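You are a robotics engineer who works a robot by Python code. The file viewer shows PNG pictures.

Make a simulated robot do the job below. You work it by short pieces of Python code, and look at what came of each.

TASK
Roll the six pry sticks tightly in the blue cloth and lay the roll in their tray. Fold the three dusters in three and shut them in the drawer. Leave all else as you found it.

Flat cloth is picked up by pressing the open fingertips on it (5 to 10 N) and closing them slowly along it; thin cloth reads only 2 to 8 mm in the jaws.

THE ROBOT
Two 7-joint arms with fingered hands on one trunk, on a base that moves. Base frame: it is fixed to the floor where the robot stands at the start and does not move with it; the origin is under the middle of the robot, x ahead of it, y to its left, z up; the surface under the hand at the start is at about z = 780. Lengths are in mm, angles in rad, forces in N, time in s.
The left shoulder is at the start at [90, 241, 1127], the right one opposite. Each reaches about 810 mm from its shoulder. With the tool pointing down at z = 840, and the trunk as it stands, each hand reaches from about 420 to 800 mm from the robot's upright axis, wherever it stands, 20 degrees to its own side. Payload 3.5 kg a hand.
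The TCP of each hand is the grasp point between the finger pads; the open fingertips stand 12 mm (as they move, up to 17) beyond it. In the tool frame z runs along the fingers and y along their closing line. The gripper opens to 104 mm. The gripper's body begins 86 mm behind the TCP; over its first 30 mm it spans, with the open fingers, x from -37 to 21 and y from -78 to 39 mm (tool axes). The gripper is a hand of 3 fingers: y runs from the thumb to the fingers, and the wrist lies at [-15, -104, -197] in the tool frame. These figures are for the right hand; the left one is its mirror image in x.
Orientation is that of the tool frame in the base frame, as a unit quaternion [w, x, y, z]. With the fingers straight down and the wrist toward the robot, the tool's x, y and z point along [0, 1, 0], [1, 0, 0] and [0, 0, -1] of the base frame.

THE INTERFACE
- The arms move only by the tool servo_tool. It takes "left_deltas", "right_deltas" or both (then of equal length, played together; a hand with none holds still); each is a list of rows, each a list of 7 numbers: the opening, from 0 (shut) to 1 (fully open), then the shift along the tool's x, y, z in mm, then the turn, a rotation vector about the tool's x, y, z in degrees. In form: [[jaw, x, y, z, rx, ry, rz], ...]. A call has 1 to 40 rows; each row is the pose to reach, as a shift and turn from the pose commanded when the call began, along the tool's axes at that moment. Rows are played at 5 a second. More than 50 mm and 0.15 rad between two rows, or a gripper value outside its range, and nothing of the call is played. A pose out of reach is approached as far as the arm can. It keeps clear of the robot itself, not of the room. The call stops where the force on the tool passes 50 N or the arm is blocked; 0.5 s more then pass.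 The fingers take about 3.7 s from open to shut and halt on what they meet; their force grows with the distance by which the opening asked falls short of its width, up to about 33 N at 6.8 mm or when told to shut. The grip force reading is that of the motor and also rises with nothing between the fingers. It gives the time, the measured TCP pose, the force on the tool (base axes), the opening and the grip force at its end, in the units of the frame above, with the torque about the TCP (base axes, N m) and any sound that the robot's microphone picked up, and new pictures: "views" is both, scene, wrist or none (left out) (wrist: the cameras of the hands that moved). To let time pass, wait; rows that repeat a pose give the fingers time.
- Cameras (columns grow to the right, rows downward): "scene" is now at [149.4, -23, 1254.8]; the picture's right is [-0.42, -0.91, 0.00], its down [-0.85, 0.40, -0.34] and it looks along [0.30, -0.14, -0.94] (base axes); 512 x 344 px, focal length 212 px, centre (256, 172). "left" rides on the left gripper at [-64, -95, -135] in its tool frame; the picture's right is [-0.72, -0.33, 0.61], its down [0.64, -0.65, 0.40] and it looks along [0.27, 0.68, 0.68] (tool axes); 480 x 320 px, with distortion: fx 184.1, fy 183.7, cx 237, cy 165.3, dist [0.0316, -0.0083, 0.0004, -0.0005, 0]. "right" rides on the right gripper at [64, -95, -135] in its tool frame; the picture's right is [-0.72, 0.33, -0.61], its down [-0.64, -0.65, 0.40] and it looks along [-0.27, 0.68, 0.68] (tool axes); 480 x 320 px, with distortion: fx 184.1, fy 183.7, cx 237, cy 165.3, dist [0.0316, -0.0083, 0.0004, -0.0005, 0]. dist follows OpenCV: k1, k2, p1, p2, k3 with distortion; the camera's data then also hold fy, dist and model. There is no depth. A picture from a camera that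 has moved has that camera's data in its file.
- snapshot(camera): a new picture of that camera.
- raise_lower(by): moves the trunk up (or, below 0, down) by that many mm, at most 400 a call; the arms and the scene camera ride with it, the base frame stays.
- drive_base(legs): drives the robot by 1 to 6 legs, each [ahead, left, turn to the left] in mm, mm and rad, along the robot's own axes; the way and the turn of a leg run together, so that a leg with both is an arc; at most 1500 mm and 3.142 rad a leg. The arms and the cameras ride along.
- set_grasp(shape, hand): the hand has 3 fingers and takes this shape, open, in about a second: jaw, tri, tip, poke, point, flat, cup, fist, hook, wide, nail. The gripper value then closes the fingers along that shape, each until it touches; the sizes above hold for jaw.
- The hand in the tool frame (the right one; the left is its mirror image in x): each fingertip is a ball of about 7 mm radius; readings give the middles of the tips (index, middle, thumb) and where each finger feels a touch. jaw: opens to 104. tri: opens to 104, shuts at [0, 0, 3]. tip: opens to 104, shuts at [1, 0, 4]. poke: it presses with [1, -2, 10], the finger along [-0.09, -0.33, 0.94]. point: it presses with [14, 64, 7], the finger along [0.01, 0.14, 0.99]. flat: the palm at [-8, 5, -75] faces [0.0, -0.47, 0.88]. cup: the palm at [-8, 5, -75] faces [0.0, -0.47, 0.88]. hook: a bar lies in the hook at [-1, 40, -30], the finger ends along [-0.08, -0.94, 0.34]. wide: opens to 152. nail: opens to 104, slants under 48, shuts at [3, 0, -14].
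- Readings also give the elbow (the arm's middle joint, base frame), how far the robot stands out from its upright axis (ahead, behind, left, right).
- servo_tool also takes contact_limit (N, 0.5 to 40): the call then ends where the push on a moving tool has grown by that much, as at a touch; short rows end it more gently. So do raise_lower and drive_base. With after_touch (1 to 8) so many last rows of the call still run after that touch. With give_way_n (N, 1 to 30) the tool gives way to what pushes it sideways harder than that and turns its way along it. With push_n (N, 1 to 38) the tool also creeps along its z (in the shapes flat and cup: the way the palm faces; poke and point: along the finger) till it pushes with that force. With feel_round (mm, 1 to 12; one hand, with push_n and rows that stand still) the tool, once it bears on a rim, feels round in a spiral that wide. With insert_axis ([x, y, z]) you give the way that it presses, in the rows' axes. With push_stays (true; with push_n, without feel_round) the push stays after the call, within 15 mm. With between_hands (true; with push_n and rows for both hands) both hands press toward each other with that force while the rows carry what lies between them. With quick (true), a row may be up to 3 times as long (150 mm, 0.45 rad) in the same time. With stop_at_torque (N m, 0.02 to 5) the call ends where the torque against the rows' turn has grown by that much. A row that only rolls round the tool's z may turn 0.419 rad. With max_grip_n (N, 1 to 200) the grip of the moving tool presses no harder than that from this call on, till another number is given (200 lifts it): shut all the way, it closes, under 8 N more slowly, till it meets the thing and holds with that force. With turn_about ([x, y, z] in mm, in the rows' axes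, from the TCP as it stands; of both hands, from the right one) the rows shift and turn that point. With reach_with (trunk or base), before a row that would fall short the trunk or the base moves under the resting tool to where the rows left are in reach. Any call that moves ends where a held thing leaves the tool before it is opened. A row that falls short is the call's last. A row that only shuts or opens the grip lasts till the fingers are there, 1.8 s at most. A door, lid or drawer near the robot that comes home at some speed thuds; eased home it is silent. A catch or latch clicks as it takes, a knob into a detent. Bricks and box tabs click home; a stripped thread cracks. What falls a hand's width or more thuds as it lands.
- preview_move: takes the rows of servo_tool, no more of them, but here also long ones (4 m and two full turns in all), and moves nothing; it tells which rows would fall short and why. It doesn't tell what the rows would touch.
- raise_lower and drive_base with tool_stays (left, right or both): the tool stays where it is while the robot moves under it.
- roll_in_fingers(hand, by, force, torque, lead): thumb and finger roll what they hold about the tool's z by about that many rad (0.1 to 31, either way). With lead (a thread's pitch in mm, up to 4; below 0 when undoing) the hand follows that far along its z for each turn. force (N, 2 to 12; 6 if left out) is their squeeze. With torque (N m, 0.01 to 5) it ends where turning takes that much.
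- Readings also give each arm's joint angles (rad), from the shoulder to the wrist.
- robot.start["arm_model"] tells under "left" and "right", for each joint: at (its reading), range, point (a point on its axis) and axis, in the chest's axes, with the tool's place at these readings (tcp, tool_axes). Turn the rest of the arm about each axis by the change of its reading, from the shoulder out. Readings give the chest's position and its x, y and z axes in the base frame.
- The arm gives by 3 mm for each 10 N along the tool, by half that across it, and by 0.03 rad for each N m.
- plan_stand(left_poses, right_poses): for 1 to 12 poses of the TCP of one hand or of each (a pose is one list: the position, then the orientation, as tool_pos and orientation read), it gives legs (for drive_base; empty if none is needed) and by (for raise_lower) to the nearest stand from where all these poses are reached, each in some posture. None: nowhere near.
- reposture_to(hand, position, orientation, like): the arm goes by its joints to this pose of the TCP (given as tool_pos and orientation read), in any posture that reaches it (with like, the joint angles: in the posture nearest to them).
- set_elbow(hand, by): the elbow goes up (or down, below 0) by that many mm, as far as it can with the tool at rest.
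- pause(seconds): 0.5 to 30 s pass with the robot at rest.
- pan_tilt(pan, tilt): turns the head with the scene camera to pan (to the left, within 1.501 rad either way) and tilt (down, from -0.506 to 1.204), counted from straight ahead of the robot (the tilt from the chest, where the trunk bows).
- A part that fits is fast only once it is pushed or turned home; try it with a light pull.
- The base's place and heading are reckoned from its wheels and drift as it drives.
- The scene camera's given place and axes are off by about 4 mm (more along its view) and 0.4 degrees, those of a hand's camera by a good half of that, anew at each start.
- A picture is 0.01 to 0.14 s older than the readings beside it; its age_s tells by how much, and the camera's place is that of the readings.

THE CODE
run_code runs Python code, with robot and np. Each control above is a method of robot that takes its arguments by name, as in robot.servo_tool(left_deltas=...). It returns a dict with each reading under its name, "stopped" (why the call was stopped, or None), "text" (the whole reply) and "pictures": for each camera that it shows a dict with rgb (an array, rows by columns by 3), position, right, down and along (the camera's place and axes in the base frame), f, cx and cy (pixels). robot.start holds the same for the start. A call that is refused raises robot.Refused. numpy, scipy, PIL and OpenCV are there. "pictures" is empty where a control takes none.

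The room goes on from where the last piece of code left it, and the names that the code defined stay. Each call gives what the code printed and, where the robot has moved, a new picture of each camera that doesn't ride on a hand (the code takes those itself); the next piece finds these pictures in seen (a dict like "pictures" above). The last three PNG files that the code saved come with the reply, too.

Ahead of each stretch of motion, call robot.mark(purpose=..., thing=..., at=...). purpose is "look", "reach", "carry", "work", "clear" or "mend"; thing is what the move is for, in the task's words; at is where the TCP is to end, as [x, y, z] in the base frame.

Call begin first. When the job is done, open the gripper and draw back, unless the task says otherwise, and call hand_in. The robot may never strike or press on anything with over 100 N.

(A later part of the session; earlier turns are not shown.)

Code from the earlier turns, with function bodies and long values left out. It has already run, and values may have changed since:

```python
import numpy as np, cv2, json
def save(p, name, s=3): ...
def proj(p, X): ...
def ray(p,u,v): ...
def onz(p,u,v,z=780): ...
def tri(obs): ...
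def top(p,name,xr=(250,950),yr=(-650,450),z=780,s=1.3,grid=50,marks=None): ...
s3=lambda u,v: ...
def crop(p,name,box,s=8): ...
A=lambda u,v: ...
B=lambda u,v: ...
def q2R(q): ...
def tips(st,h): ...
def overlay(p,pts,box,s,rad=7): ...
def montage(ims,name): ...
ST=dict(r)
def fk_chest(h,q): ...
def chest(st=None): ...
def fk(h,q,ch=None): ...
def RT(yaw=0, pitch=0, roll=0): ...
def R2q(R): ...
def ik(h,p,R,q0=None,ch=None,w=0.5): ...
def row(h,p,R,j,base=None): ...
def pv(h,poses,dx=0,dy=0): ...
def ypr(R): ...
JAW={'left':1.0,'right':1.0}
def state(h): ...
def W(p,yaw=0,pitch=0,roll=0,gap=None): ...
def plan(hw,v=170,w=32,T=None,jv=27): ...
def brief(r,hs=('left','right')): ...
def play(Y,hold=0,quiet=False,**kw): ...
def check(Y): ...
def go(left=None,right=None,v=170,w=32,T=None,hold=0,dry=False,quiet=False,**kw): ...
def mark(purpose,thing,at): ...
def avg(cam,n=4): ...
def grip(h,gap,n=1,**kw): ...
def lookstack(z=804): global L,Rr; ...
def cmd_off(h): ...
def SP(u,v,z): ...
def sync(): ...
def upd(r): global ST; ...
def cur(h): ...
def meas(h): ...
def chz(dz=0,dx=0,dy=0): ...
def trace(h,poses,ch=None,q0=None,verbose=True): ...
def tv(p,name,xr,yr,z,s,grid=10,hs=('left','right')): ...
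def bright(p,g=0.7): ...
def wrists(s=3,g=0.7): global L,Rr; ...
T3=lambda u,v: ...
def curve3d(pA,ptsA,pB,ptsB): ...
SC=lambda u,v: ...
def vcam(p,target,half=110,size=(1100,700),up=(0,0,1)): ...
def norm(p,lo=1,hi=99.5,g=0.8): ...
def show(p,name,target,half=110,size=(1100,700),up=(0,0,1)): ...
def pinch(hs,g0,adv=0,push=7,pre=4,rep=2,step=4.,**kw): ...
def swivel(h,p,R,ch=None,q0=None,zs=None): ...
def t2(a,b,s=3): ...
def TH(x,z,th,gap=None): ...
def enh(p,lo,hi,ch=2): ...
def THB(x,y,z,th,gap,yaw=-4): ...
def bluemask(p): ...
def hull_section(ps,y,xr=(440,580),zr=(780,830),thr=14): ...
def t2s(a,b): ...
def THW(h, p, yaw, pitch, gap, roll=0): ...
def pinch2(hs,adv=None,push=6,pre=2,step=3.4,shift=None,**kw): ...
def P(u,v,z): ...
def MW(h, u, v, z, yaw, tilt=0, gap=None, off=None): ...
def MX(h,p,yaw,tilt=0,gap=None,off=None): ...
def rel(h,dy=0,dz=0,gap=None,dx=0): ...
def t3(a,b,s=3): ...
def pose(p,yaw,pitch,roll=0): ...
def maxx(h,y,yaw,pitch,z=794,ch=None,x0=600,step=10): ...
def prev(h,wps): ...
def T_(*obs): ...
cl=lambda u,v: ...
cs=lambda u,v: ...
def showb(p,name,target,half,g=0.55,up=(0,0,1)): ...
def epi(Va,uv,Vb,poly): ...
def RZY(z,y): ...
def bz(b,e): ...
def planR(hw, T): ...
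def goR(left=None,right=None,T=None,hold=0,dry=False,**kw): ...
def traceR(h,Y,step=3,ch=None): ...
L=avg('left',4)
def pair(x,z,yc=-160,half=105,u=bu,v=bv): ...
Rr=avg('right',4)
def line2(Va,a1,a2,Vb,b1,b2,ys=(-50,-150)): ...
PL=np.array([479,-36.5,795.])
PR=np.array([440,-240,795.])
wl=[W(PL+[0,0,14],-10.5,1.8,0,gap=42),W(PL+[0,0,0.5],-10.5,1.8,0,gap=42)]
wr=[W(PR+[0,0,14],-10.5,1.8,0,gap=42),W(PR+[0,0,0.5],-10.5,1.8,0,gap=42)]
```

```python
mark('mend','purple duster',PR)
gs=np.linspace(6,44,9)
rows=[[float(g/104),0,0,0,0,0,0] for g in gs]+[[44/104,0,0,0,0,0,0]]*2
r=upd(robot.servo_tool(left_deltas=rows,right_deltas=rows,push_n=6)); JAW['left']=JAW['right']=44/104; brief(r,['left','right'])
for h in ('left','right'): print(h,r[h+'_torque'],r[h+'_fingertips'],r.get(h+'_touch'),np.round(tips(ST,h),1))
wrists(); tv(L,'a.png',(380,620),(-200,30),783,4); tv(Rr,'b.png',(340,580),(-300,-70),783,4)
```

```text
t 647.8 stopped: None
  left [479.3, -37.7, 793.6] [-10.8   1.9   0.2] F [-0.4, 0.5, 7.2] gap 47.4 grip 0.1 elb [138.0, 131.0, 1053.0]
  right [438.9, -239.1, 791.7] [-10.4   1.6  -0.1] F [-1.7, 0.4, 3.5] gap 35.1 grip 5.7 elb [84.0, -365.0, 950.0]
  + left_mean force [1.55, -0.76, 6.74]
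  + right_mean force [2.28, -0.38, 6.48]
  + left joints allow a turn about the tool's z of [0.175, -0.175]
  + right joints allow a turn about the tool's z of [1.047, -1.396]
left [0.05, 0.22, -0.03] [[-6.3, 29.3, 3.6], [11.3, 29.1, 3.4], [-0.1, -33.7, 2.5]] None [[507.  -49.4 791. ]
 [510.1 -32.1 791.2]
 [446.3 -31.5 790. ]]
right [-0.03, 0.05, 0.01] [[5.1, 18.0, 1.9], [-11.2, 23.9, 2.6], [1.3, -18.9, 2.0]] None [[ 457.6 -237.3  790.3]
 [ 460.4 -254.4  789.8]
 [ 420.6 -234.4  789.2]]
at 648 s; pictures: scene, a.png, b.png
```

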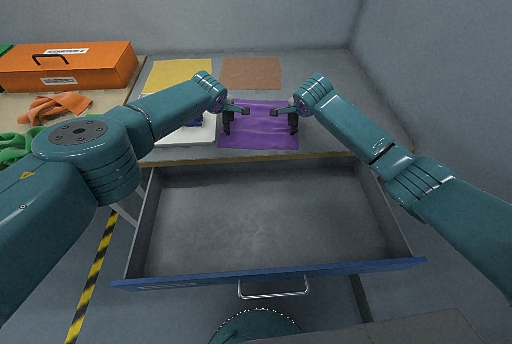

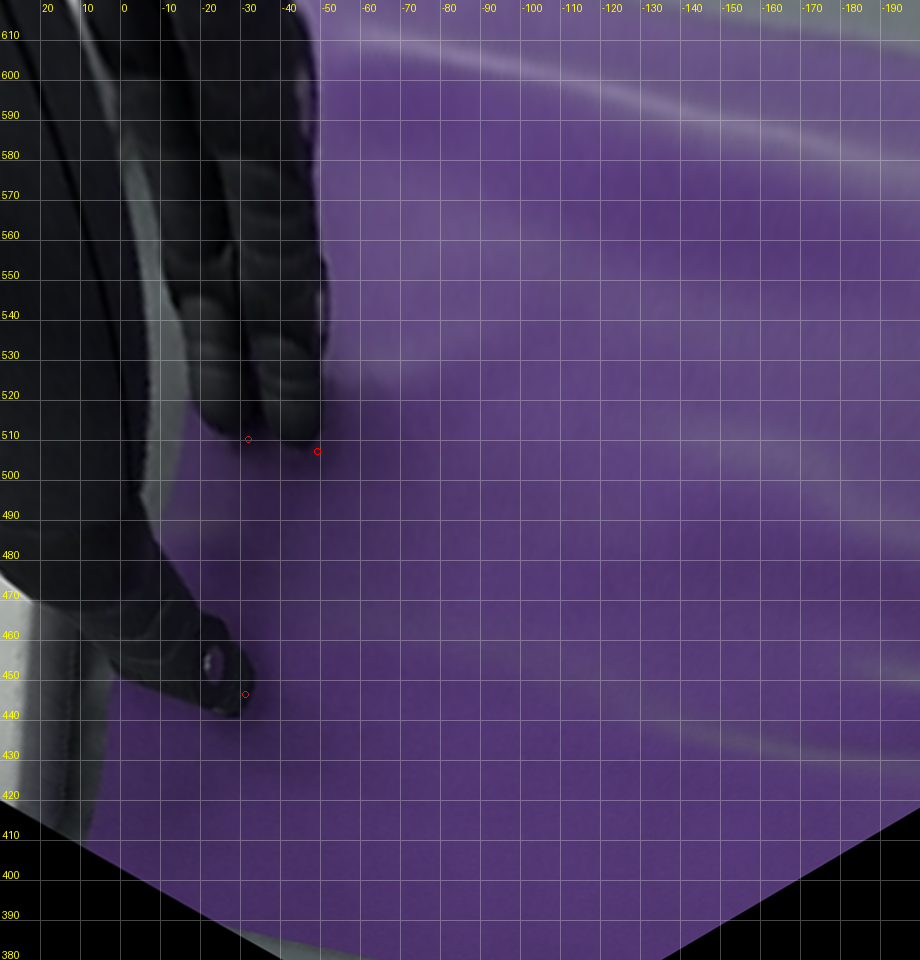

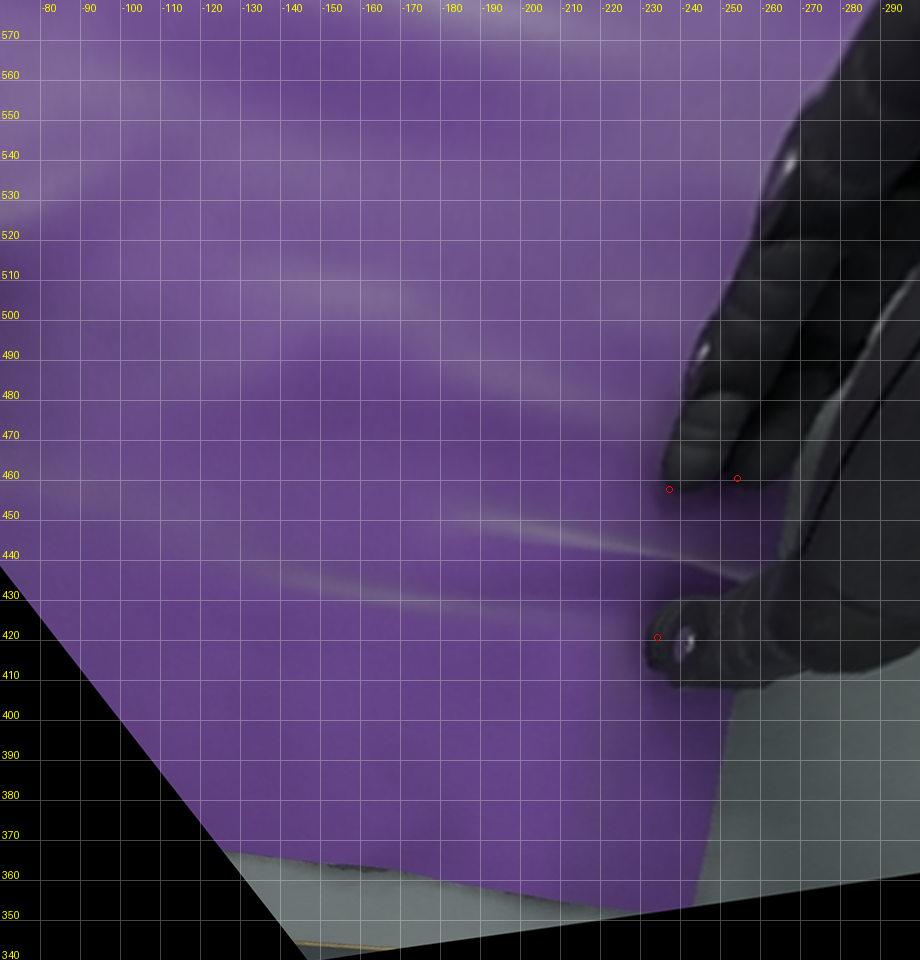

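```python
PL=np.array([472,-33,795.]); PR=np.array([436.5,-234,795.])
sl=state('left'); sr=state('right'); print(sl,sr)
wl=[W([sl[0],sl[1],801],-10.5,1.2,0,gap=44),W(PL+[0,0,4],-10,0.5,0,gap=44),W(PL+[0,0,0],-10,0.5,0,gap=44)]
wr=[W([sr[0],sr[1],801],-10.5,1.2,0,gap=44),W(PR+[0,0,4],-10,0.8,0,gap=44),W(PR+[0,0,0],-10,0.8,0,gap=44)]
go(left=wl,right=wr,T=[0.4,0.4,0.4],hold=1)
T0={h:np.array(ST[h+'_torque']) for h in ('left','right')}; F0={h:np.array(ST[h+'_contact_force']) for h in ('left','right')}
def press(hs,push=7,n=4,dp=None):
    dp=dp or {}
    args={h+'_deltas':[[JAW[h],0,0,0,float(dp.get(h,0)),0,0]]*n for h in hs}
    r=upd(robot.servo_tool(**args,push_n=push)); brief(r,hs)
    for h in hs:
        M=np.array(r[h+'_torque'])-T0[h]; F=np.array(r[h+'_contact_force'])-F0[h]
        print(h,'M',M.round(2),'F',F.round(1),'load at (along y of tool) %.0f mm'%(-1000*(M@cur(h)[1][:,0])/max(F[2],1)),r[h+'_fingertips'],r.get(h+'_touch'))
press(['left','right'])
```

```text
[ 4.80170862e+02 -3.73853054e+01  7.88881308e+02 -1.08030438e+01
  1.93715299e+00  1.83184080e-01  4.23076923e-01] [ 4.38693171e+02 -2.39029991e+02  7.89954872e+02 -1.03874629e+01
  1.55557753e+00 -1.02752121e-01  4.23076923e-01]
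t 648.9 stopped: stopped in row 4 (right hand): the held thing left the tool; the commanded pose is now the measured one
  left [476.1, -34.4, 801.3] [-10.2   1.2   0.4] F [-0.3, -0.7, -0.4] gap 43.2 grip 0.0 elb [142.0, 146.0, 1059.0]
  right [438.8, -236.5, 800.0] [-10.4   1.2  -0.2] F [0.9, -0.3, -0.5] gap 38.7 grip 0.1 elb [87.0, -365.0, 953.0]
  + left joints allow a turn about the tool's z of [0.349, -0.349]
  + right joints allow a turn about the tool's z of [1.047, -1.396]
  + stopped in row 4 (right hand) the held thing left the tool; the commanded pose is now the measured one
t 650.1 stopped: None
  left [475.7, -35.4, 792.8] [-10.3   1.2   0.2] F [0.0, -0.5, 6.1] gap 43.5 grip 0.2 elb [139.0, 137.0, 1053.0]
  right [439.3, -236.5, 793.2] [-10.4   1.1  -0.1] F [-0.1, -0.2, 7.6] gap 42.3 grip 0.0 elb [86.0, -363.0, 952.0]
  + left_mean force [-0.11, -0.5, 1.66]
  + right_mean force [0.21, -0.24, 3.07]
  + left joints allow a turn about the tool's z of [0.175, -0.175]
  + right joints allow a turn about the tool's z of [1.047, -1.396]
left M [ 0.04  0.22 -0.01] F [0.3 0.2 6.5] load at (along y of tool) -34 mm [[-6.3, 29.3, 3.6], [11.3, 29.1, 3.4], [0.2, -28.7, 2.5]] None
right M [ 0.01  0.16 -0.02] F [-1.   0.1  8.1] load at (along y of tool) -20 mm [[5.6, 29.2, 4.5], [-10.7, 28.5, 4.2], [-0.5, -29.7, 3.0]] None
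at 650 s; pictures: scene
```

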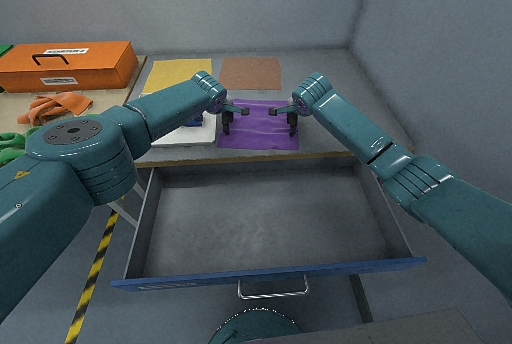

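```python
sl=state('left'); sr=state('right')
wl=[W([sl[0]-1,sl[1]+1,797.5],-10.2,0.2,0,gap=44),W(PL+[0,0,-0.5],-10,-0.7,0,gap=44)]
wr=[W([sr[0]-1,sr[1]+1,797.5],-10.2,0.4,0,gap=44),W(PR+[0,0,-0.5],-10,-0.2,0,gap=44)]
go(left=wl,right=wr,T=[0.4,0.4])
press(['left','right'])
```

```text
t 651.3 stopped: None
  left [472.2, -33.0, 795.5] [-10.   -0.7   0.1] F [-0.1, -0.7, -0.4] gap 43.8 grip 0.0 elb [140.0, 139.0, 1056.0]
  right [435.9, -234.6, 795.0] [-10.    0.   -0.2] F [0.0, 0.0, -0.3] gap 43.2 grip 0.1 elb [87.0, -363.0, 952.0]
  + left joints allow a turn about the tool's z of [0.175, -0.175]
  + right joints allow a turn about the tool's z of [1.047, -1.396]
t 652.5 stopped: None
  left [472.7, -32.9, 792.3] [-10.   -0.2   0.1] F [0.3, 0.2, 7.4] gap 44.1 grip 0.0 elb [139.0, 136.0, 1054.0]
  right [436.1, -234.5, 792.7] [-9.9  0.2 -0.1] F [-1.0, -0.9, 8.1] gap 44.7 grip 0.1 elb [87.0, -362.0, 952.0]
  + left_mean force [-0.46, -0.15, 4.89]
  + right_mean force [-0.27, -0.39, 4.96]
  + left joints allow a turn about the tool's z of [0.175, -0.175]
  + right joints allow a turn about the tool's z of [1.047, -1.222]
left M [ 0.   -0.12  0.  ] F [0.6 0.9 7.8] load at (along y of tool) 15 mm [[-6.3, 28.2, 3.8], [11.3, 29.1, 3.4], [-0.1, -29.9, 3.3]] None
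right M [-0.08 -0.09 -0.01] F [-1.9 -0.6  8.6] load at (along y of tool) 12 mm [[6.1, 29.0, 3.2], [-10.7, 28.5, 4.2], [0.0, -31.2, 2.3]] None
at 652 s; pictures: scene
```

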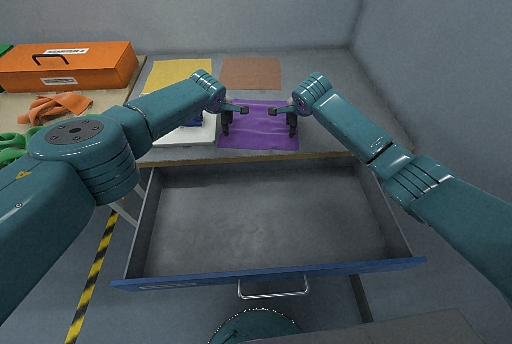

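```python
def pinch3(hs,dp=None,push=8,pre=1,step=3.05,**kw):
    dp=dp or {}
    g0={h:JAW[h]*104 for h in hs}; n=int(np.ceil(max(g0.values())/step))
    seq={h:[max(0.,min(g0[h],step*(n-1-i))) for i in range(n)] for h in hs}; done=0
    for attempt in range(4):
        args={}
        for h in hs:
            rx=-float(dp.get(h,0)) if attempt==0 else 0.
            rows=[[JAW[h],0,0,0,rx,0,0]]*pre+[[g/104.,0,0,0,rx,0,0] for g in seq[h][done:]]; rows+=[rows[-1]]*2
            args[h+'_deltas']=[[float(v) for v in x] for x in rows]
        r=upd(robot.servo_tool(**args,push_n=push,**kw)); brief(r,hs)
        if not r['stopped']: break
        k=int(r['stopped'].split('row ')[1].split()[0].strip(':')); i=max(0,min(n-1,done+k-1-pre))
        for h in hs: JAW[h]=seq[h][i]/104.
        done=min(i+1,n-1); pre=1
        if 'left the tool' not in r['stopped']: return r
    for h in hs: JAW[h]=0.
    return r
mark('work','purple duster',PR)
r=pinch3(['left','right'],dp={'left':0.5,'right':0.35})
wrists(); tv(L,'c.png',(380,620),(-200,30),783,4)
```

```text
t 656.5 stopped: stopped in row 6 (left hand): the held thing left the tool; the commanded pose is now the measured one
  left [474.2, -33.9, 793.0] [-10.    0.4   0.1] F [-0.6, -0.4, 4.4] gap 31.5 grip 0.1 elb [139.0, 139.0, 1053.0]
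  right [438.1, -234.0, 792.1] [-9.9  0.7 -0. ] F [1.3, -0.2, 3.0] gap 18.0 grip 2.4 elb [86.0, -362.0, 951.0]
  + left_mean force [0.44, -0.46, 7.16]
  + right_mean force [1.15, -0.51, 7.35]
  + left joints allow a turn about the tool's z of [0.175, -0.175]
  + right joints allow a turn about the tool's z of [1.047, -1.222]
  + stopped in row 6 (left hand) the held thing left the tool; the commanded pose is now the measured one
t 664.7 stopped: None
  left [473.8, -34.3, 791.3] [-10.    0.6  -0. ] F [-2.4, -0.1, 9.2] gap 5.4 grip 33.3 elb [139.0, 137.0, 1051.0]
  right [437.7, -234.3, 791.6] [-9.9  1.1  0. ] F [-0.8, -0.2, 8.2] gap 4.2 grip 32.8 elb [85.0, -362.1, 950.0]
  + left_mean force [-0.83, -0.47, 7.66]
  + right_mean force [0.6, -0.33, 7.67]
  + left joints allow a turn about the tool's z of [0.175, -0.175]
  + right joints allow a turn about the tool's z of [1.047, -1.222]
at 665 s; pictures: scene, a.png, b.png, c.png
```

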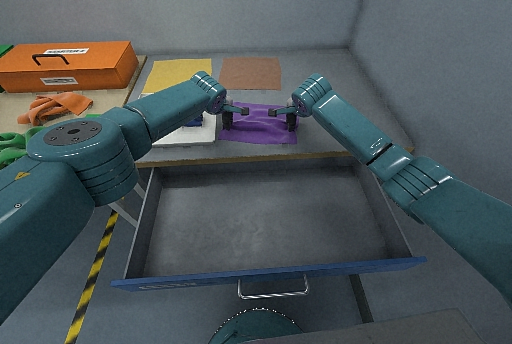

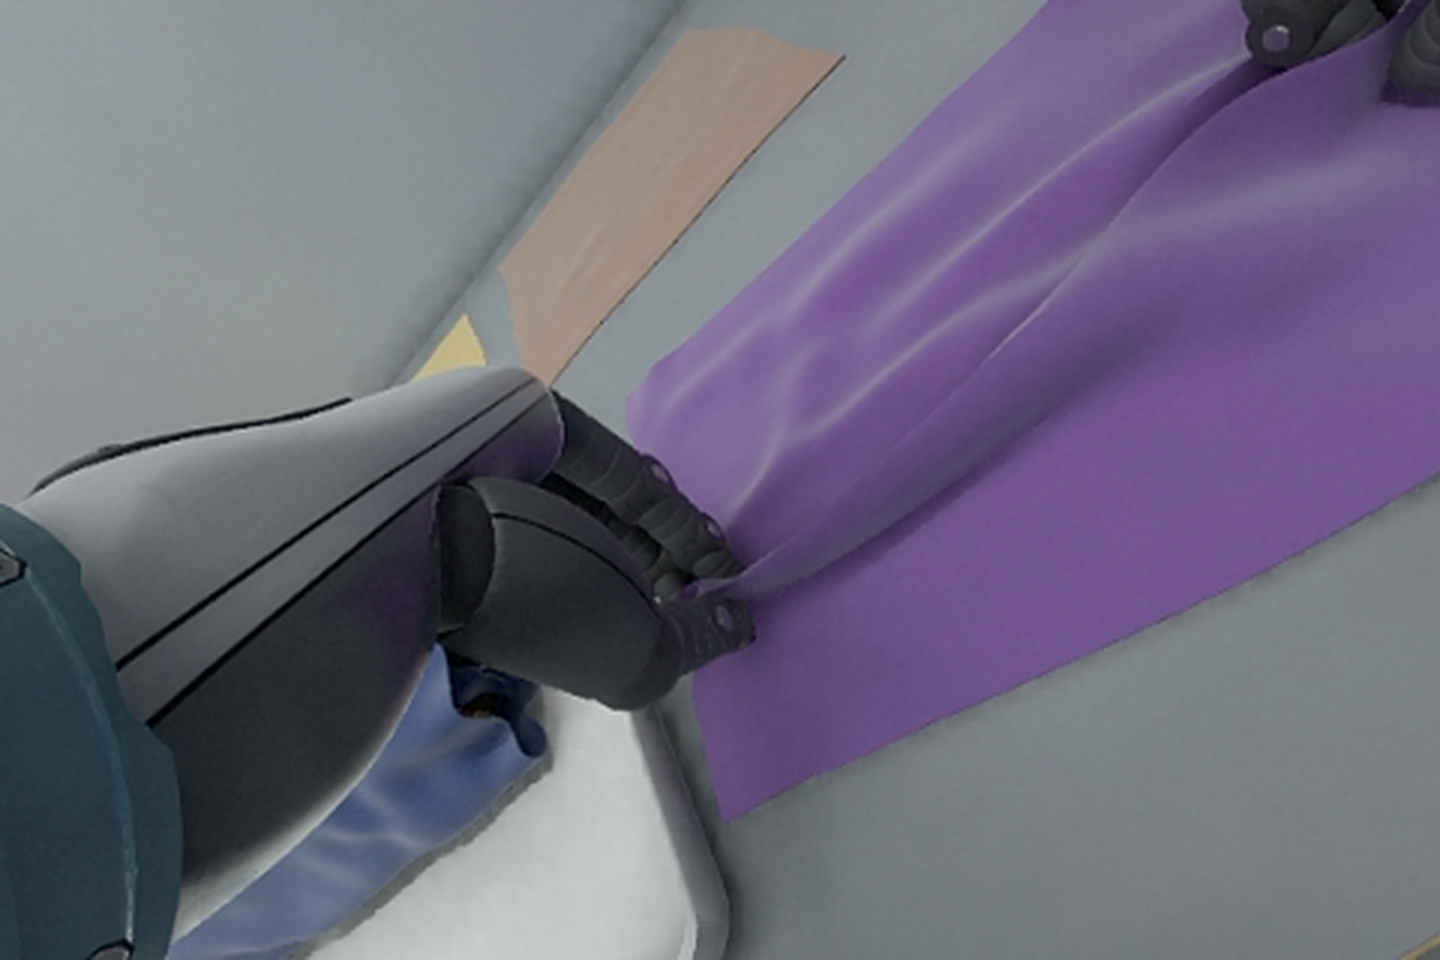

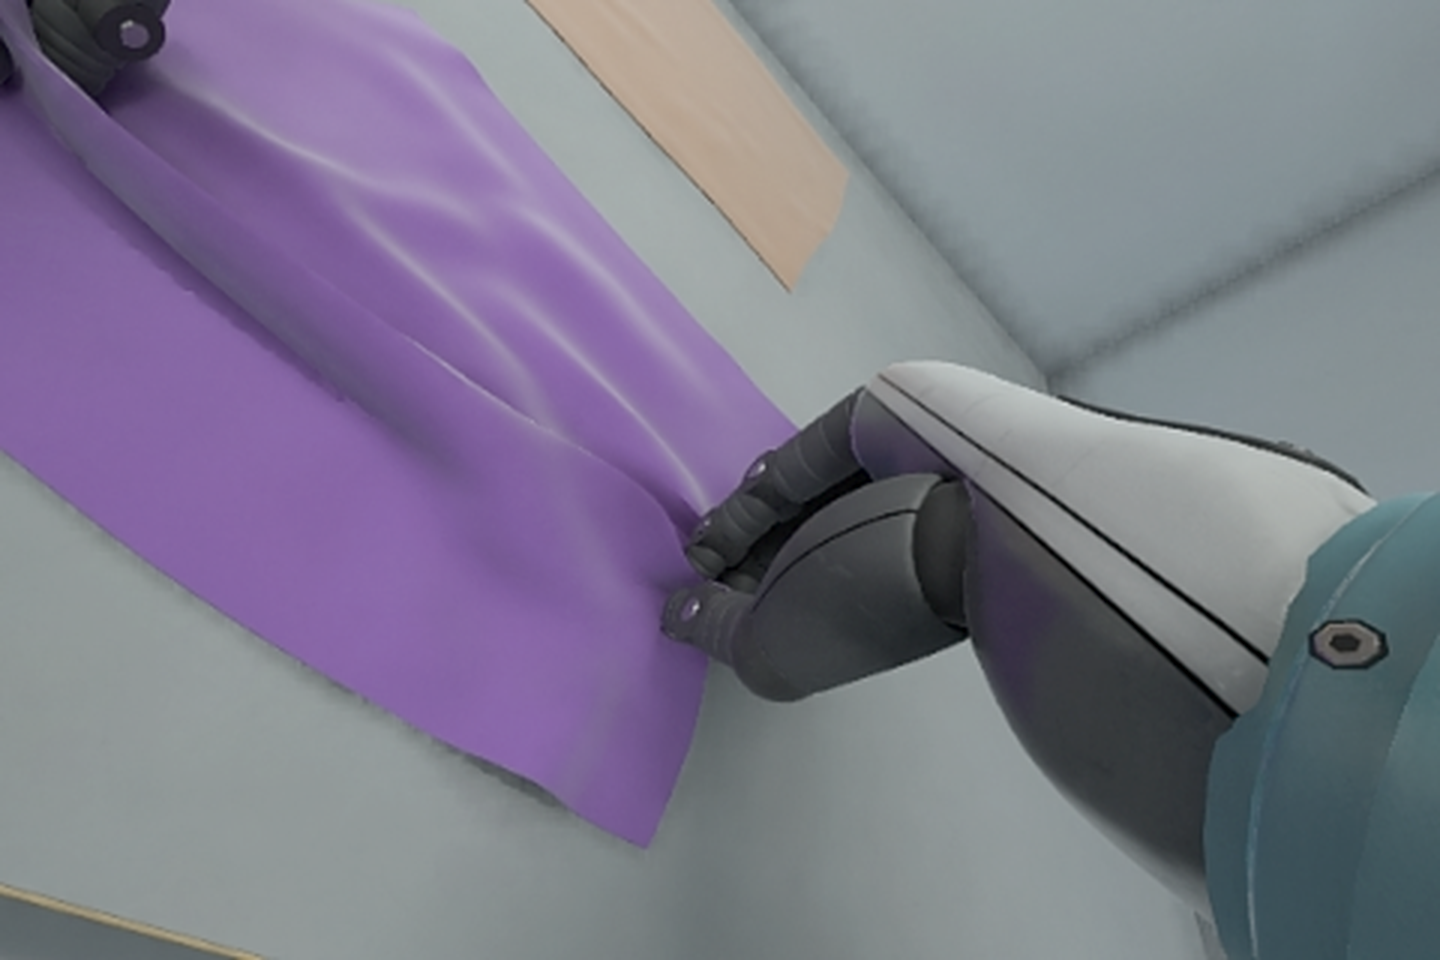

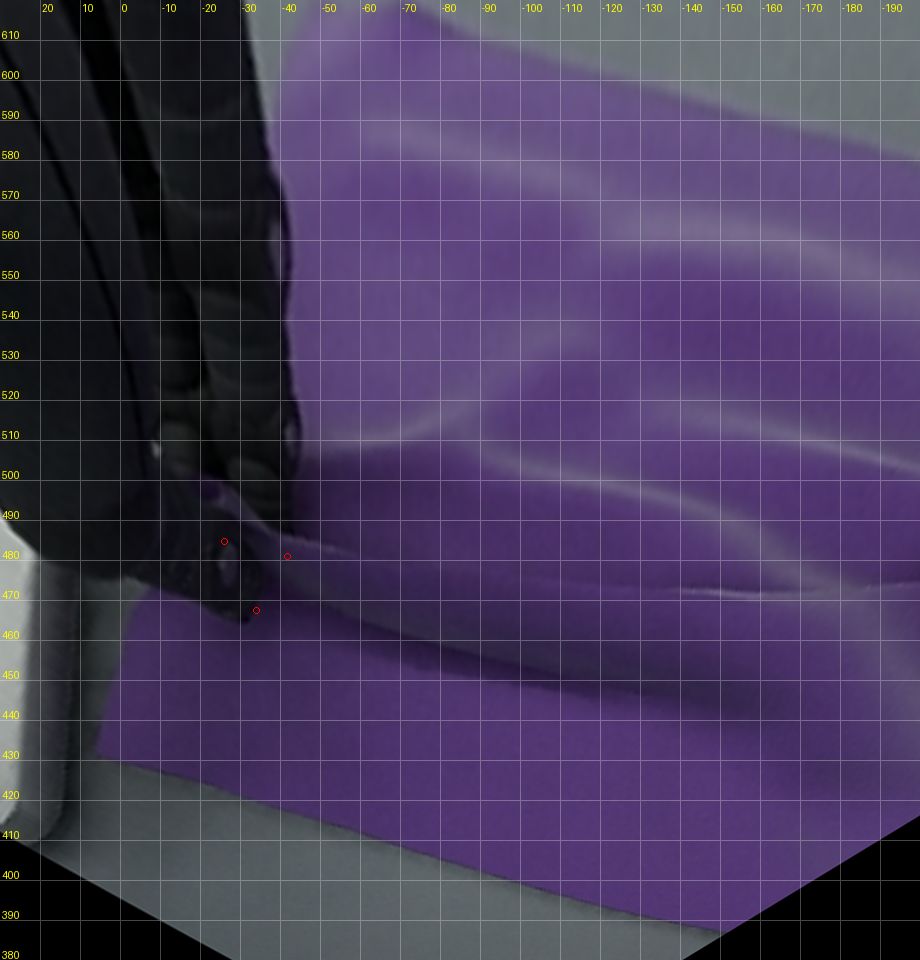

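```python
def pr2(c,yaw,half,pitch=0,gap=None,dzl=0,splay=0,dxl=0):
    u=np.array([np.cos(np.radians(yaw)),np.sin(np.radians(yaw)),0]); v=np.array([-u[1],u[0],0]); c=np.array(c,float)
    return W(c+half*v+[0,0,dzl/2]+dxl/2*u,yaw-splay,pitch,0,gap=gap),W(c-half*v-[0,0,dzl/2]-dxl/2*u,yaw+splay,pitch,0,gap=gap)
def go2(wps,**kw): return go(left=[w[0] for w in wps],right=[w[1] for w in wps],**kw)
c0=(np.array(ST['left_tool_pos'])+ST['right_tool_pos'])/2; H=np.linalg.norm(np.array(ST['left_tool_pos'])-ST['right_tool_pos'])/2; print(c0,H)
wps=[pr2(c0+[0,0,18],-10.2,H+0.5,1,0),pr2(c0+[0,0,90],-9,H+1,3,0),pr2((425,-134,958),-7,H+1.5,4,0),pr2((320,-135,950),-5,H+1.5,2,0)]
trace('left',[w[0] for w in wps]); trace('right',[w[1] for w in wps])
mark('carry','purple duster',wps[-1][1][:3])
go2(wps,T=[0.5,0.6,0.7,0.9],hold=2)
wrists(); S=avg('scene',4); V2=showb(S,'c.png',(320,-135,870),220,g=0.8)
```

```text
[ 455.75 -134.3   791.45] 101.61606664302649
   l [474 -34 809 -10   1   0] err 0.0 margin 0.34 j2 elb [ 142.  151. 1062.] q4 0.61 q6 -0.82
   l [472 -33 881  -9   3   0] err 0.0 margin 0.44 j2 elb [ 151.  183. 1100.] q4 0.85 q6 -0.96
   l [438 -32 958  -7   4   0] err 0.0 margin 0.56 j2 elb [ 151.  219. 1143.] q4 1.17 q6 -1.15
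   l [329 -32 950  -5   2   0] err 0.0 margin 0.62 j6 elb [ 145.  262. 1149.] q4 1.71 q6 -1.39
   r [ 438 -235  809  -10    1    0] err 0.0 margin 0.68 j6 elb [  87. -363.  956.] q4 1.30 q6 -1.33
   r [ 440 -236  881   -9    3    0] err 0.0 margin 0.55 j6 elb [ 100. -371.  980.] q4 1.40 q6 -1.46
   r [ 412 -236  958   -7    4    0] err 0.0 margin 0.35 j6 elb [ 106. -386. 1003.] q4 1.59 q6 -1.66
   r [ 311 -238  950   -5    2    0] err 0.0 margin 0.13 j6 elb [  70. -423.  972.] q4 2.04 q6 -1.88
t 668.0 stopped: None
  left [329.4, -32.8, 951.0] [-5.3  1.6  0.2] F [0.1, -0.5, -0.3] gap 4.5 grip 33.3 elb [147.0, 261.0, 1152.0]
  right [312.7, -237.9, 951.2] [-5.2  1.5 -0. ] F [0.7, 0.0, 0.0] gap 3.9 grip 32.6 elb [73.1, -421.0, 973.0]
  + left_mean force [-0.34, -0.45, -0.36]
  + right_mean force [0.21, -0.09, -0.09]
  + left joints allow a turn about the tool's z of [2.094, -1.745]
  + right joints allow a turn about the tool's z of [2.443, -3.665]
at 669 s; pictures: scene, a.png, b.png, c.png
```

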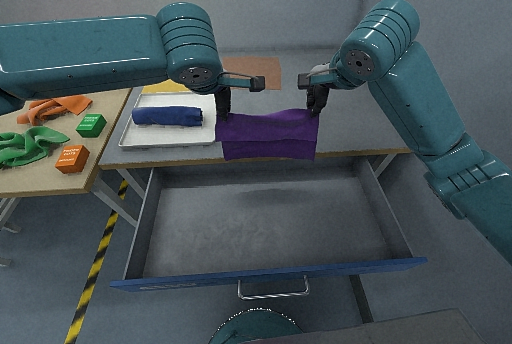

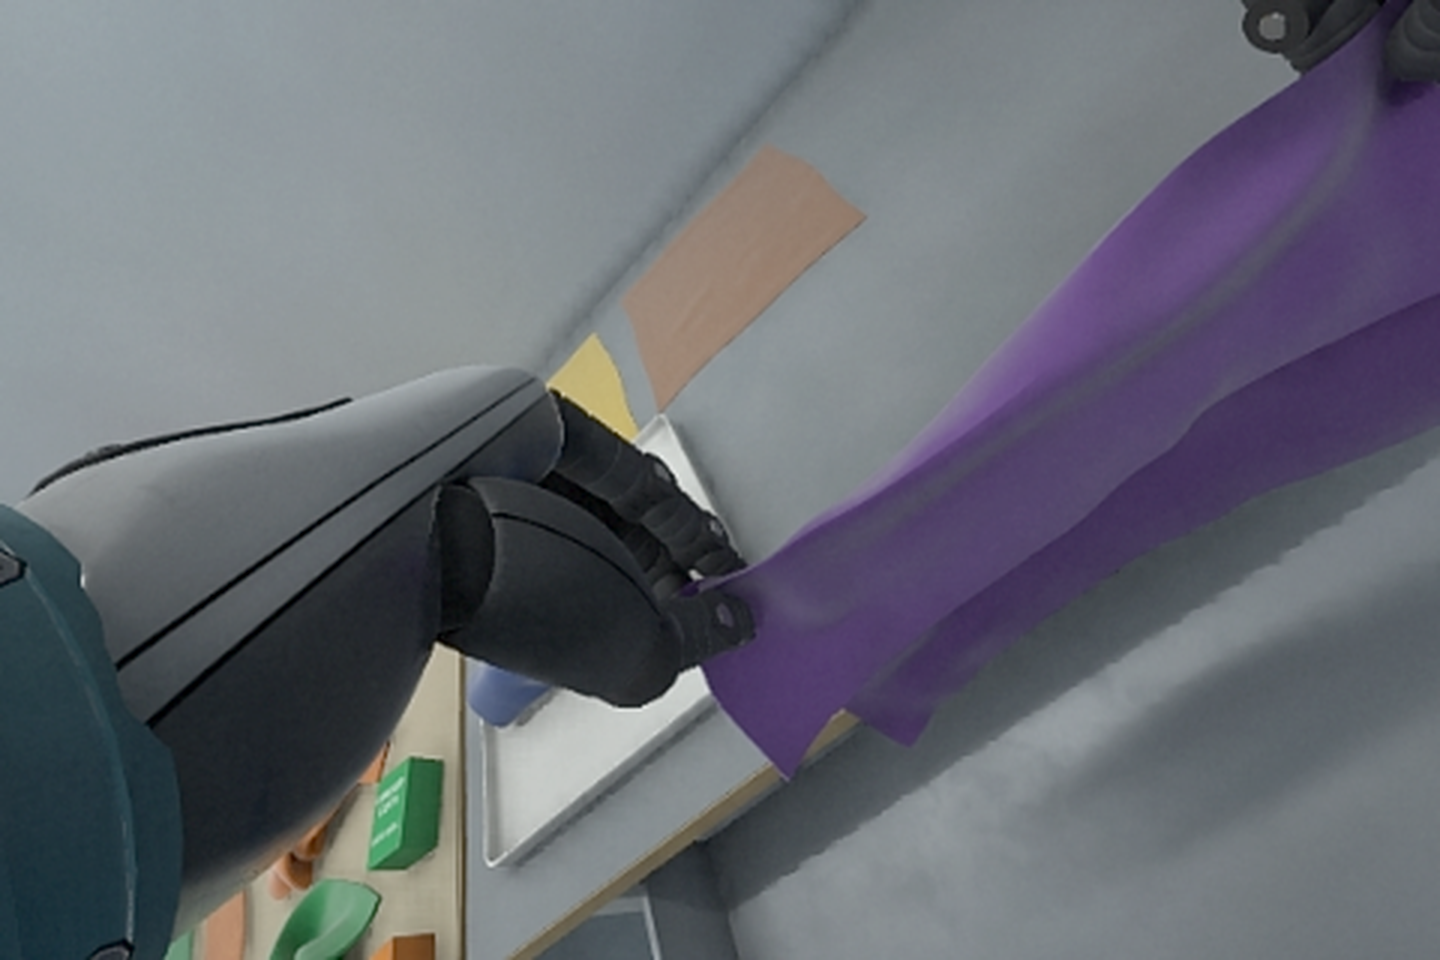

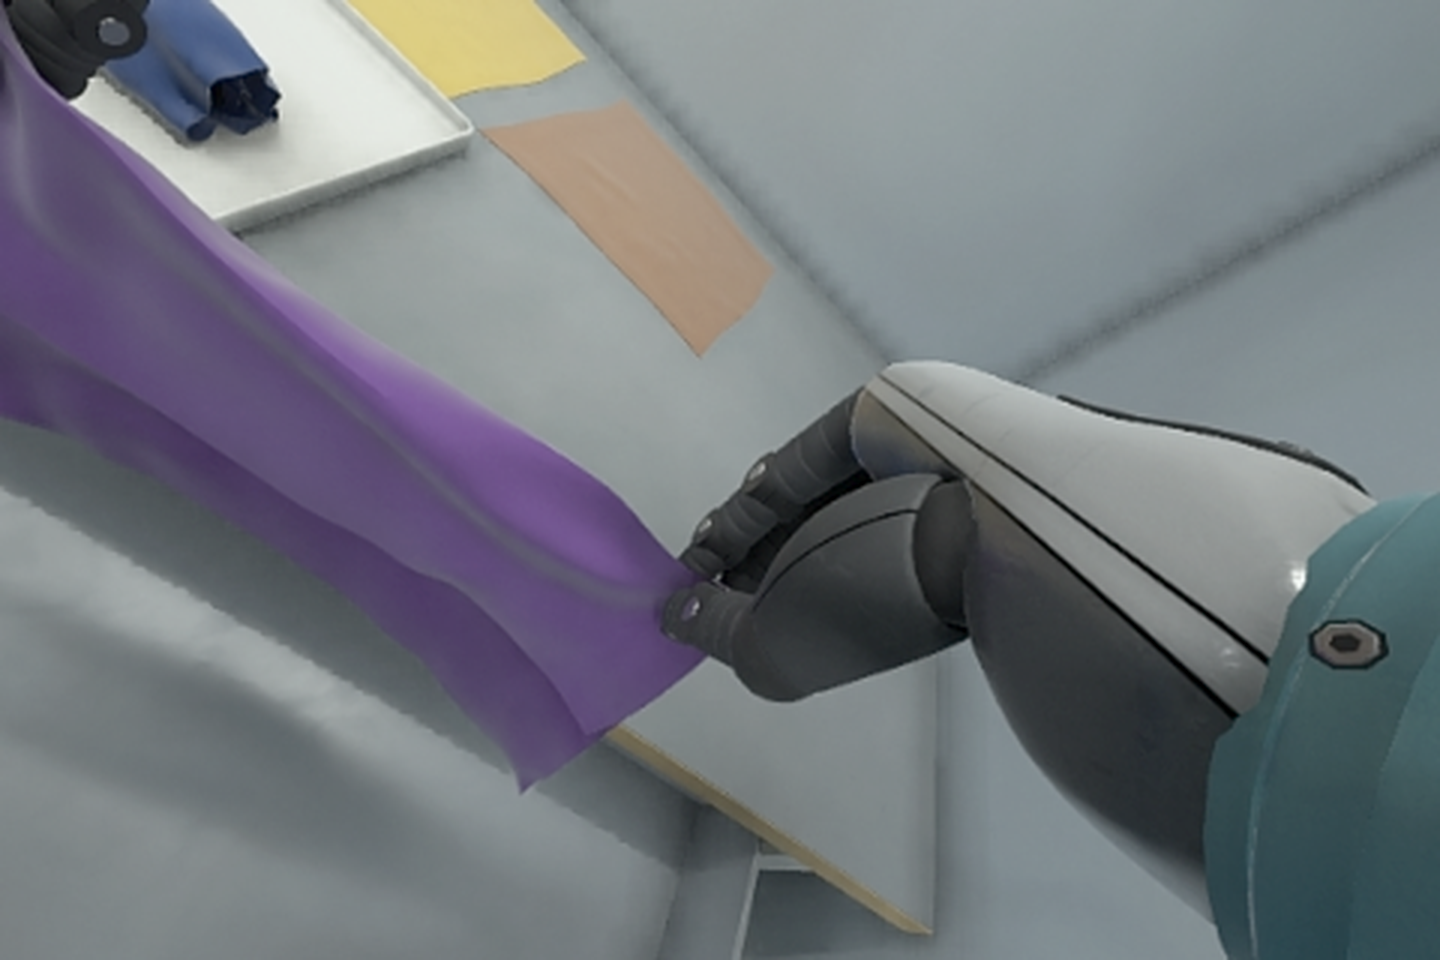

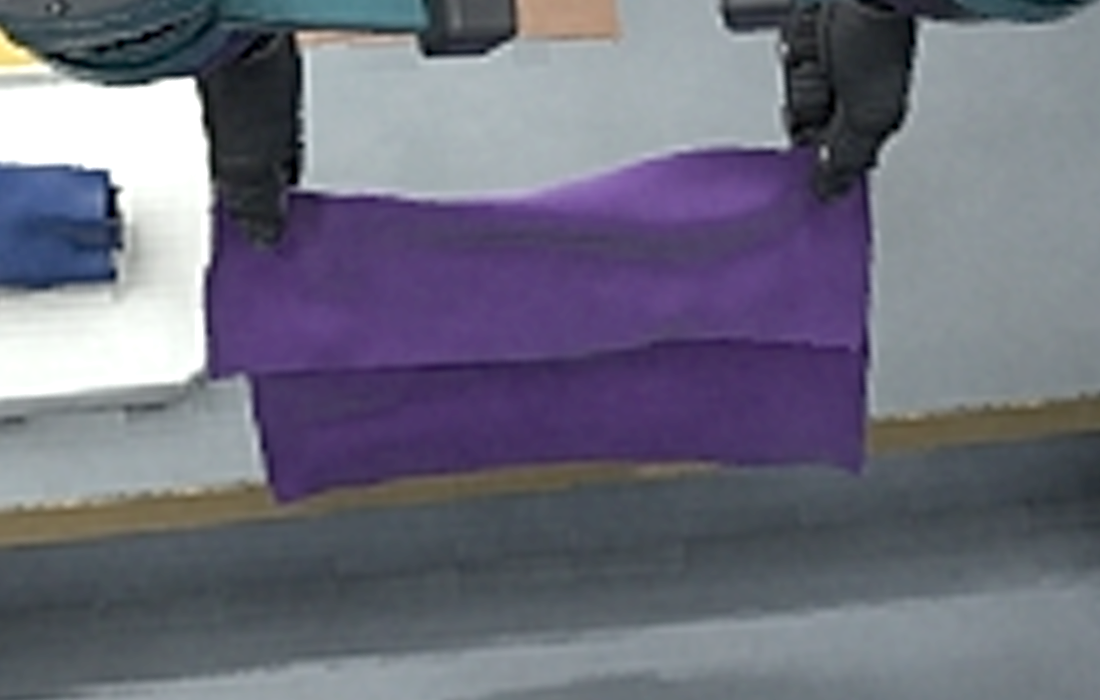

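```python
px3=lambda p,u,v:(p,((u+.5)/3-.5,(v+.5)/3-.5))
print('long L',T_(px3(L,912,745),(V2,(278,502))))
print('long R',T_(px3(Rr,523,793),(V2,(860,473))))
print('flap L',T_(px3(L,790,780),(V2,(212,378))))
print('flap R',T_(px3(Rr,585,735),(V2,(858,350))))
def epi2(a,Vb,poly,tr=(80,420)):
    Va,uv=a; d=ray(Va,*uv); ts=np.arange(*tr,0.5); X=Va['position']+ts[:,None]*d; q=proj(Vb,X)
    P=np.array(poly,float); best=np.full(len(ts),1e9)
    for a_,b in zip(P[:-1],P[1:]):
        t=np.clip(((q-a_)@(b-a_))/((b-a_)@(b-a_)),0,1); best=np.minimum(best,np.linalg.norm(q-(a_+t[:,None]*(b-a_)),axis=1))
    i=np.nanargmin(best); return X[i].round(1),round(float(best[i]),1)
lo=[(278,502),(380,480),(500,468),(640,462),(760,465),(860,473)]
for a in [px3(L,1000,635),px3(L,1120,570),px3(L,1280,485),px3(Rr,300,570),px3(Rr,420,660),px3(Rr,150,472)]: print('low',epi2(a,V2,lo))
fl=[(212,378),(400,367),(580,358),(690,340),(858,350)]
for a in [px3(L,950,610),px3(L,1120,485),px3(Rr,330,522),px3(Rr,200,435)]: print('flap',epi2(a,V2,fl))
top(S,'a.png',xr=(0,420),yr=(-520,300),z=664,s=1.7,grid=50)
Lb=dict(L,rgb=bright(L,0.6)['rgb'] if isinstance(bright(L,0.6),dict) else bright(L,0.6)); Rb=dict(Rr,rgb=bright(Rr,0.6)['rgb'] if isinstance(bright(Rr,0.6),dict) else bright(Rr,0.6))
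top(Lb,'b.png',xr=(200,420),yr=(0,280),z=664,s=4,grid=20); top(Rb,'c.png',xr=(200,420),yr=(-520,-240),z=664,s=4,grid=20)
```

```text
long L (array([309.1, -19.8, 816.4]), [1.1, 1.1])
long R (array([ 275.4, -259.5,  814.4]), [1.1, 1.1])
flap L (array([292.5,  -6.4, 911.6]), [1.1, 1.1])
flap R (array([ 287.8, -251.8,  876.8]), [0.1, 0.1])
low (array([328.6, -81.8, 795.1]), 0.1)
low (array([ 316.4, -136.9,  801.9]), 0.1)
low (array([ 305.5, -198.2,  800.7]), 0.1)
low (array([ 318.6, -131.7,  800.2]), 0.1)
low (array([ 309.2, -194.3,  797.6]), 0.2)
low (array([324.9, -68.1, 800.8]), 0.1)
flap (array([317. , -77.2, 876.2]), 0.1)
flap (array([ 317. , -148.9,  865.8]), 0.2)
flap (array([ 311.9, -136.8,  872.5]), 0.1)
flap (array([313.7, -94. , 876.9]), 0.1)
at 669 s; pictures: a.png, b.png, c.png
```

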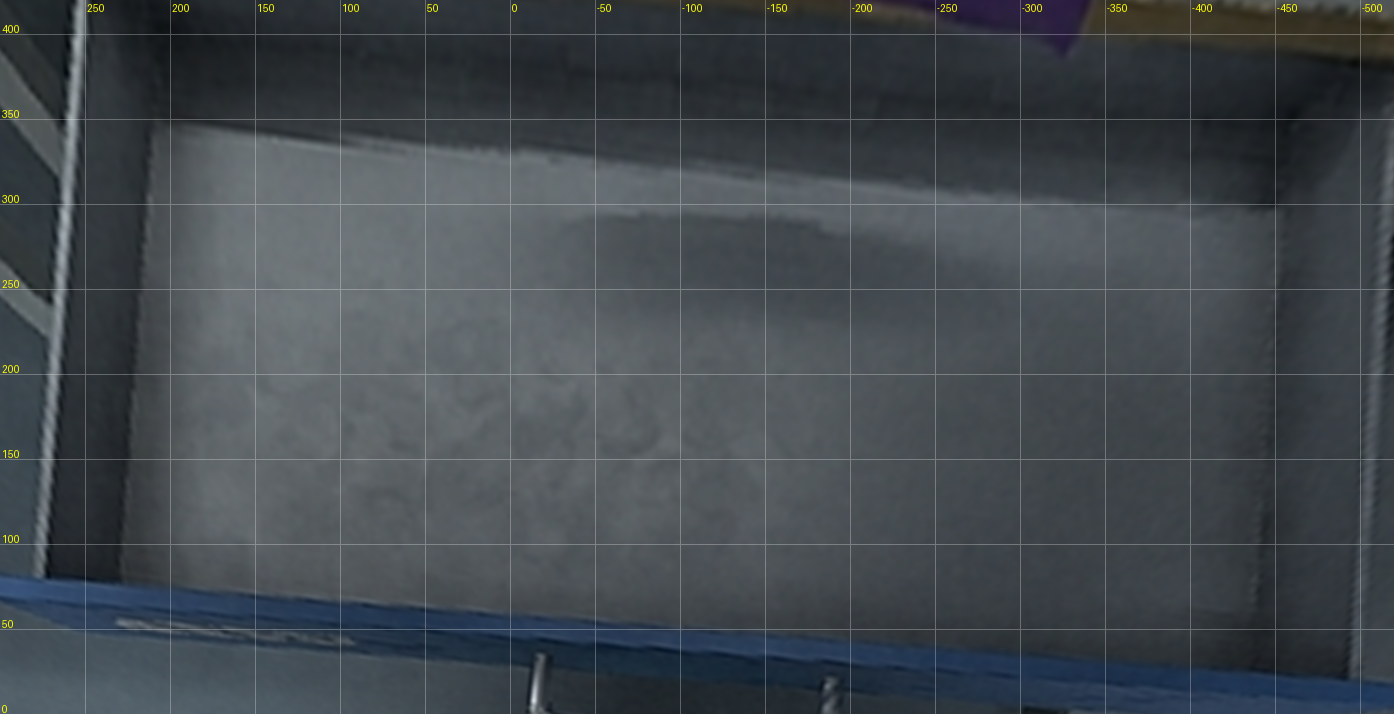

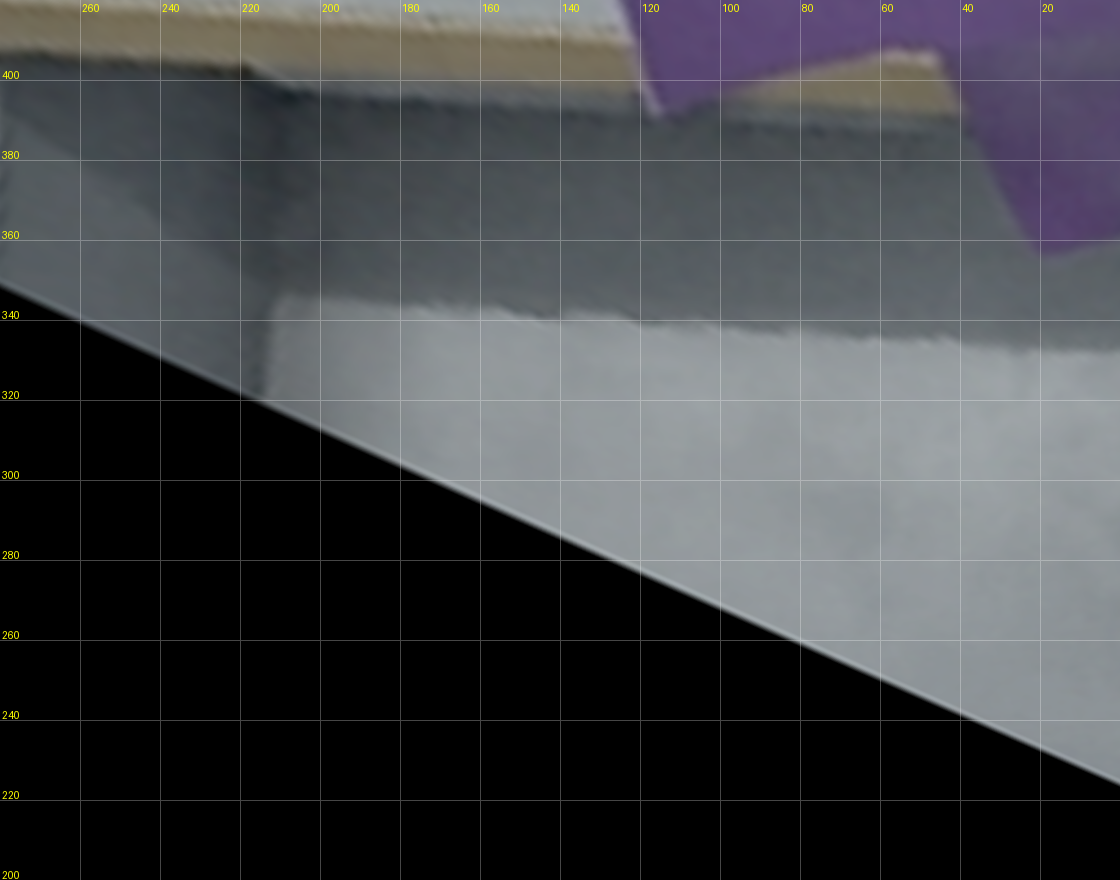

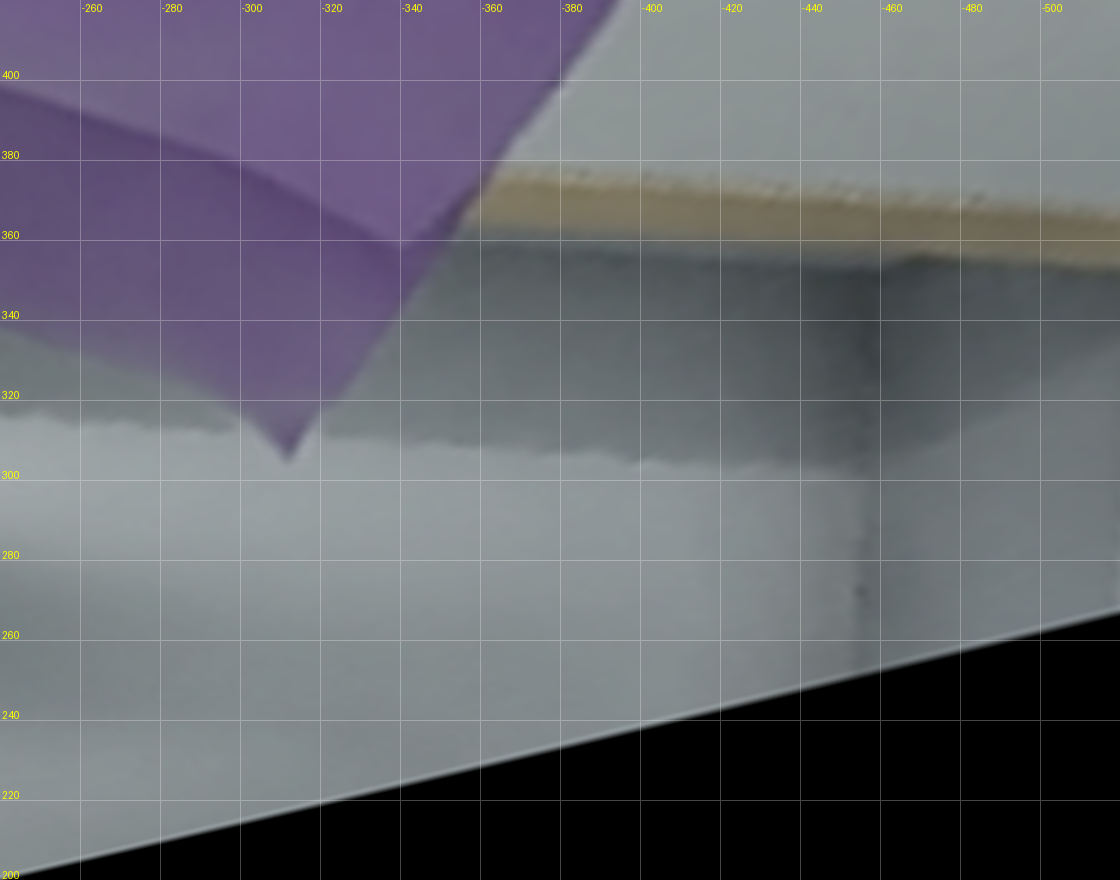

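```python
F=664; HH=H+1.5; YW=-4.8
def dp_(x,z,pitch,yc=-135,gap=None,**k): return pr2((x,yc-(x-250)*np.tan(np.radians(4.8)),z),YW,HH,pitch,gap,**k)
wps=[dp_(255,880,-2,gap=0),dp_(207,F+166,-4),dp_(222,F+144,-2),dp_(262,F+105,4),dp_(292,F+75,8)]
trace('right',[w[1] for w in wps]); go2(wps,T=[0.9,0.8,0.5,0.7,0.7],dry=True)
mark('work','purple duster',wps[-1][1][:3])
go2(wps,T=[0.9,0.8,0.5,0.7,0.7])
wrists(); S=avg('scene',4); top(S,'c.png',xr=(120,400),yr=(-320,40),z=666,s=3,grid=20)
```

```text
r [ 246 -238  880   -5   -2    0] err 0.0 margin 0.14 j6 elb [  20. -446.  933.] q4 2.25 q6 -1.87
   r [ 198 -234  830   -5   -4    0] err 0.0 margin 0.15 j4 elb [ -22. -459.  914.] q4 2.36 q6 -1.81
   r [ 213 -235  808   -5   -2    0] err 0.0 margin 0.21 j4 elb [ -30. -460.  910.] q4 2.30 q6 -1.70
   r [ 253 -239  769   -5    4    0] err 0.0 margin 0.38 j4 elb [ -39. -457.  902.] q4 2.14 q6 -1.46
   r [ 283 -241  739   -5    8    0] err 0.0 margin 0.52 j4 elb [ -40. -448.  895.] q4 1.99 q6 -1.29
18 rows every row is in reach
left fingertips at the last pose, as now bent (base frame): [[309.0, -44.0, 737.0], [310.0, -26.0, 737.0], [296.0, -37.0, 737.0]]
right fingertips at the last pose, as now bent (base frame): [[293.0, -237.0, 737.0], [286.0, -252.0, 738.0], [278.0, -239.0, 737.0]]
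t 674.0 stopped: None
  left [301.0, -35.7, 738.6] [-4.5  8.1 -0. ] F [-0.6, -0.6, 0.0] gap 4.2 grip 32.6 elb [136.0, 244.0, 1031.9]
  right [282.9, -242.0, 739.0] [-4.8  7.9 -0.1] F [0.4, 0.2, 0.2] gap 3.6 grip 33.1 elb [-41.0, -447.0, 894.0]
  + left joints allow a turn about the tool's z of [1.222, -1.745]
  + right joints allow a turn about the tool's z of [1.745, -4.014]
at 674 s; pictures: scene, a.png, b.png, c.png
```

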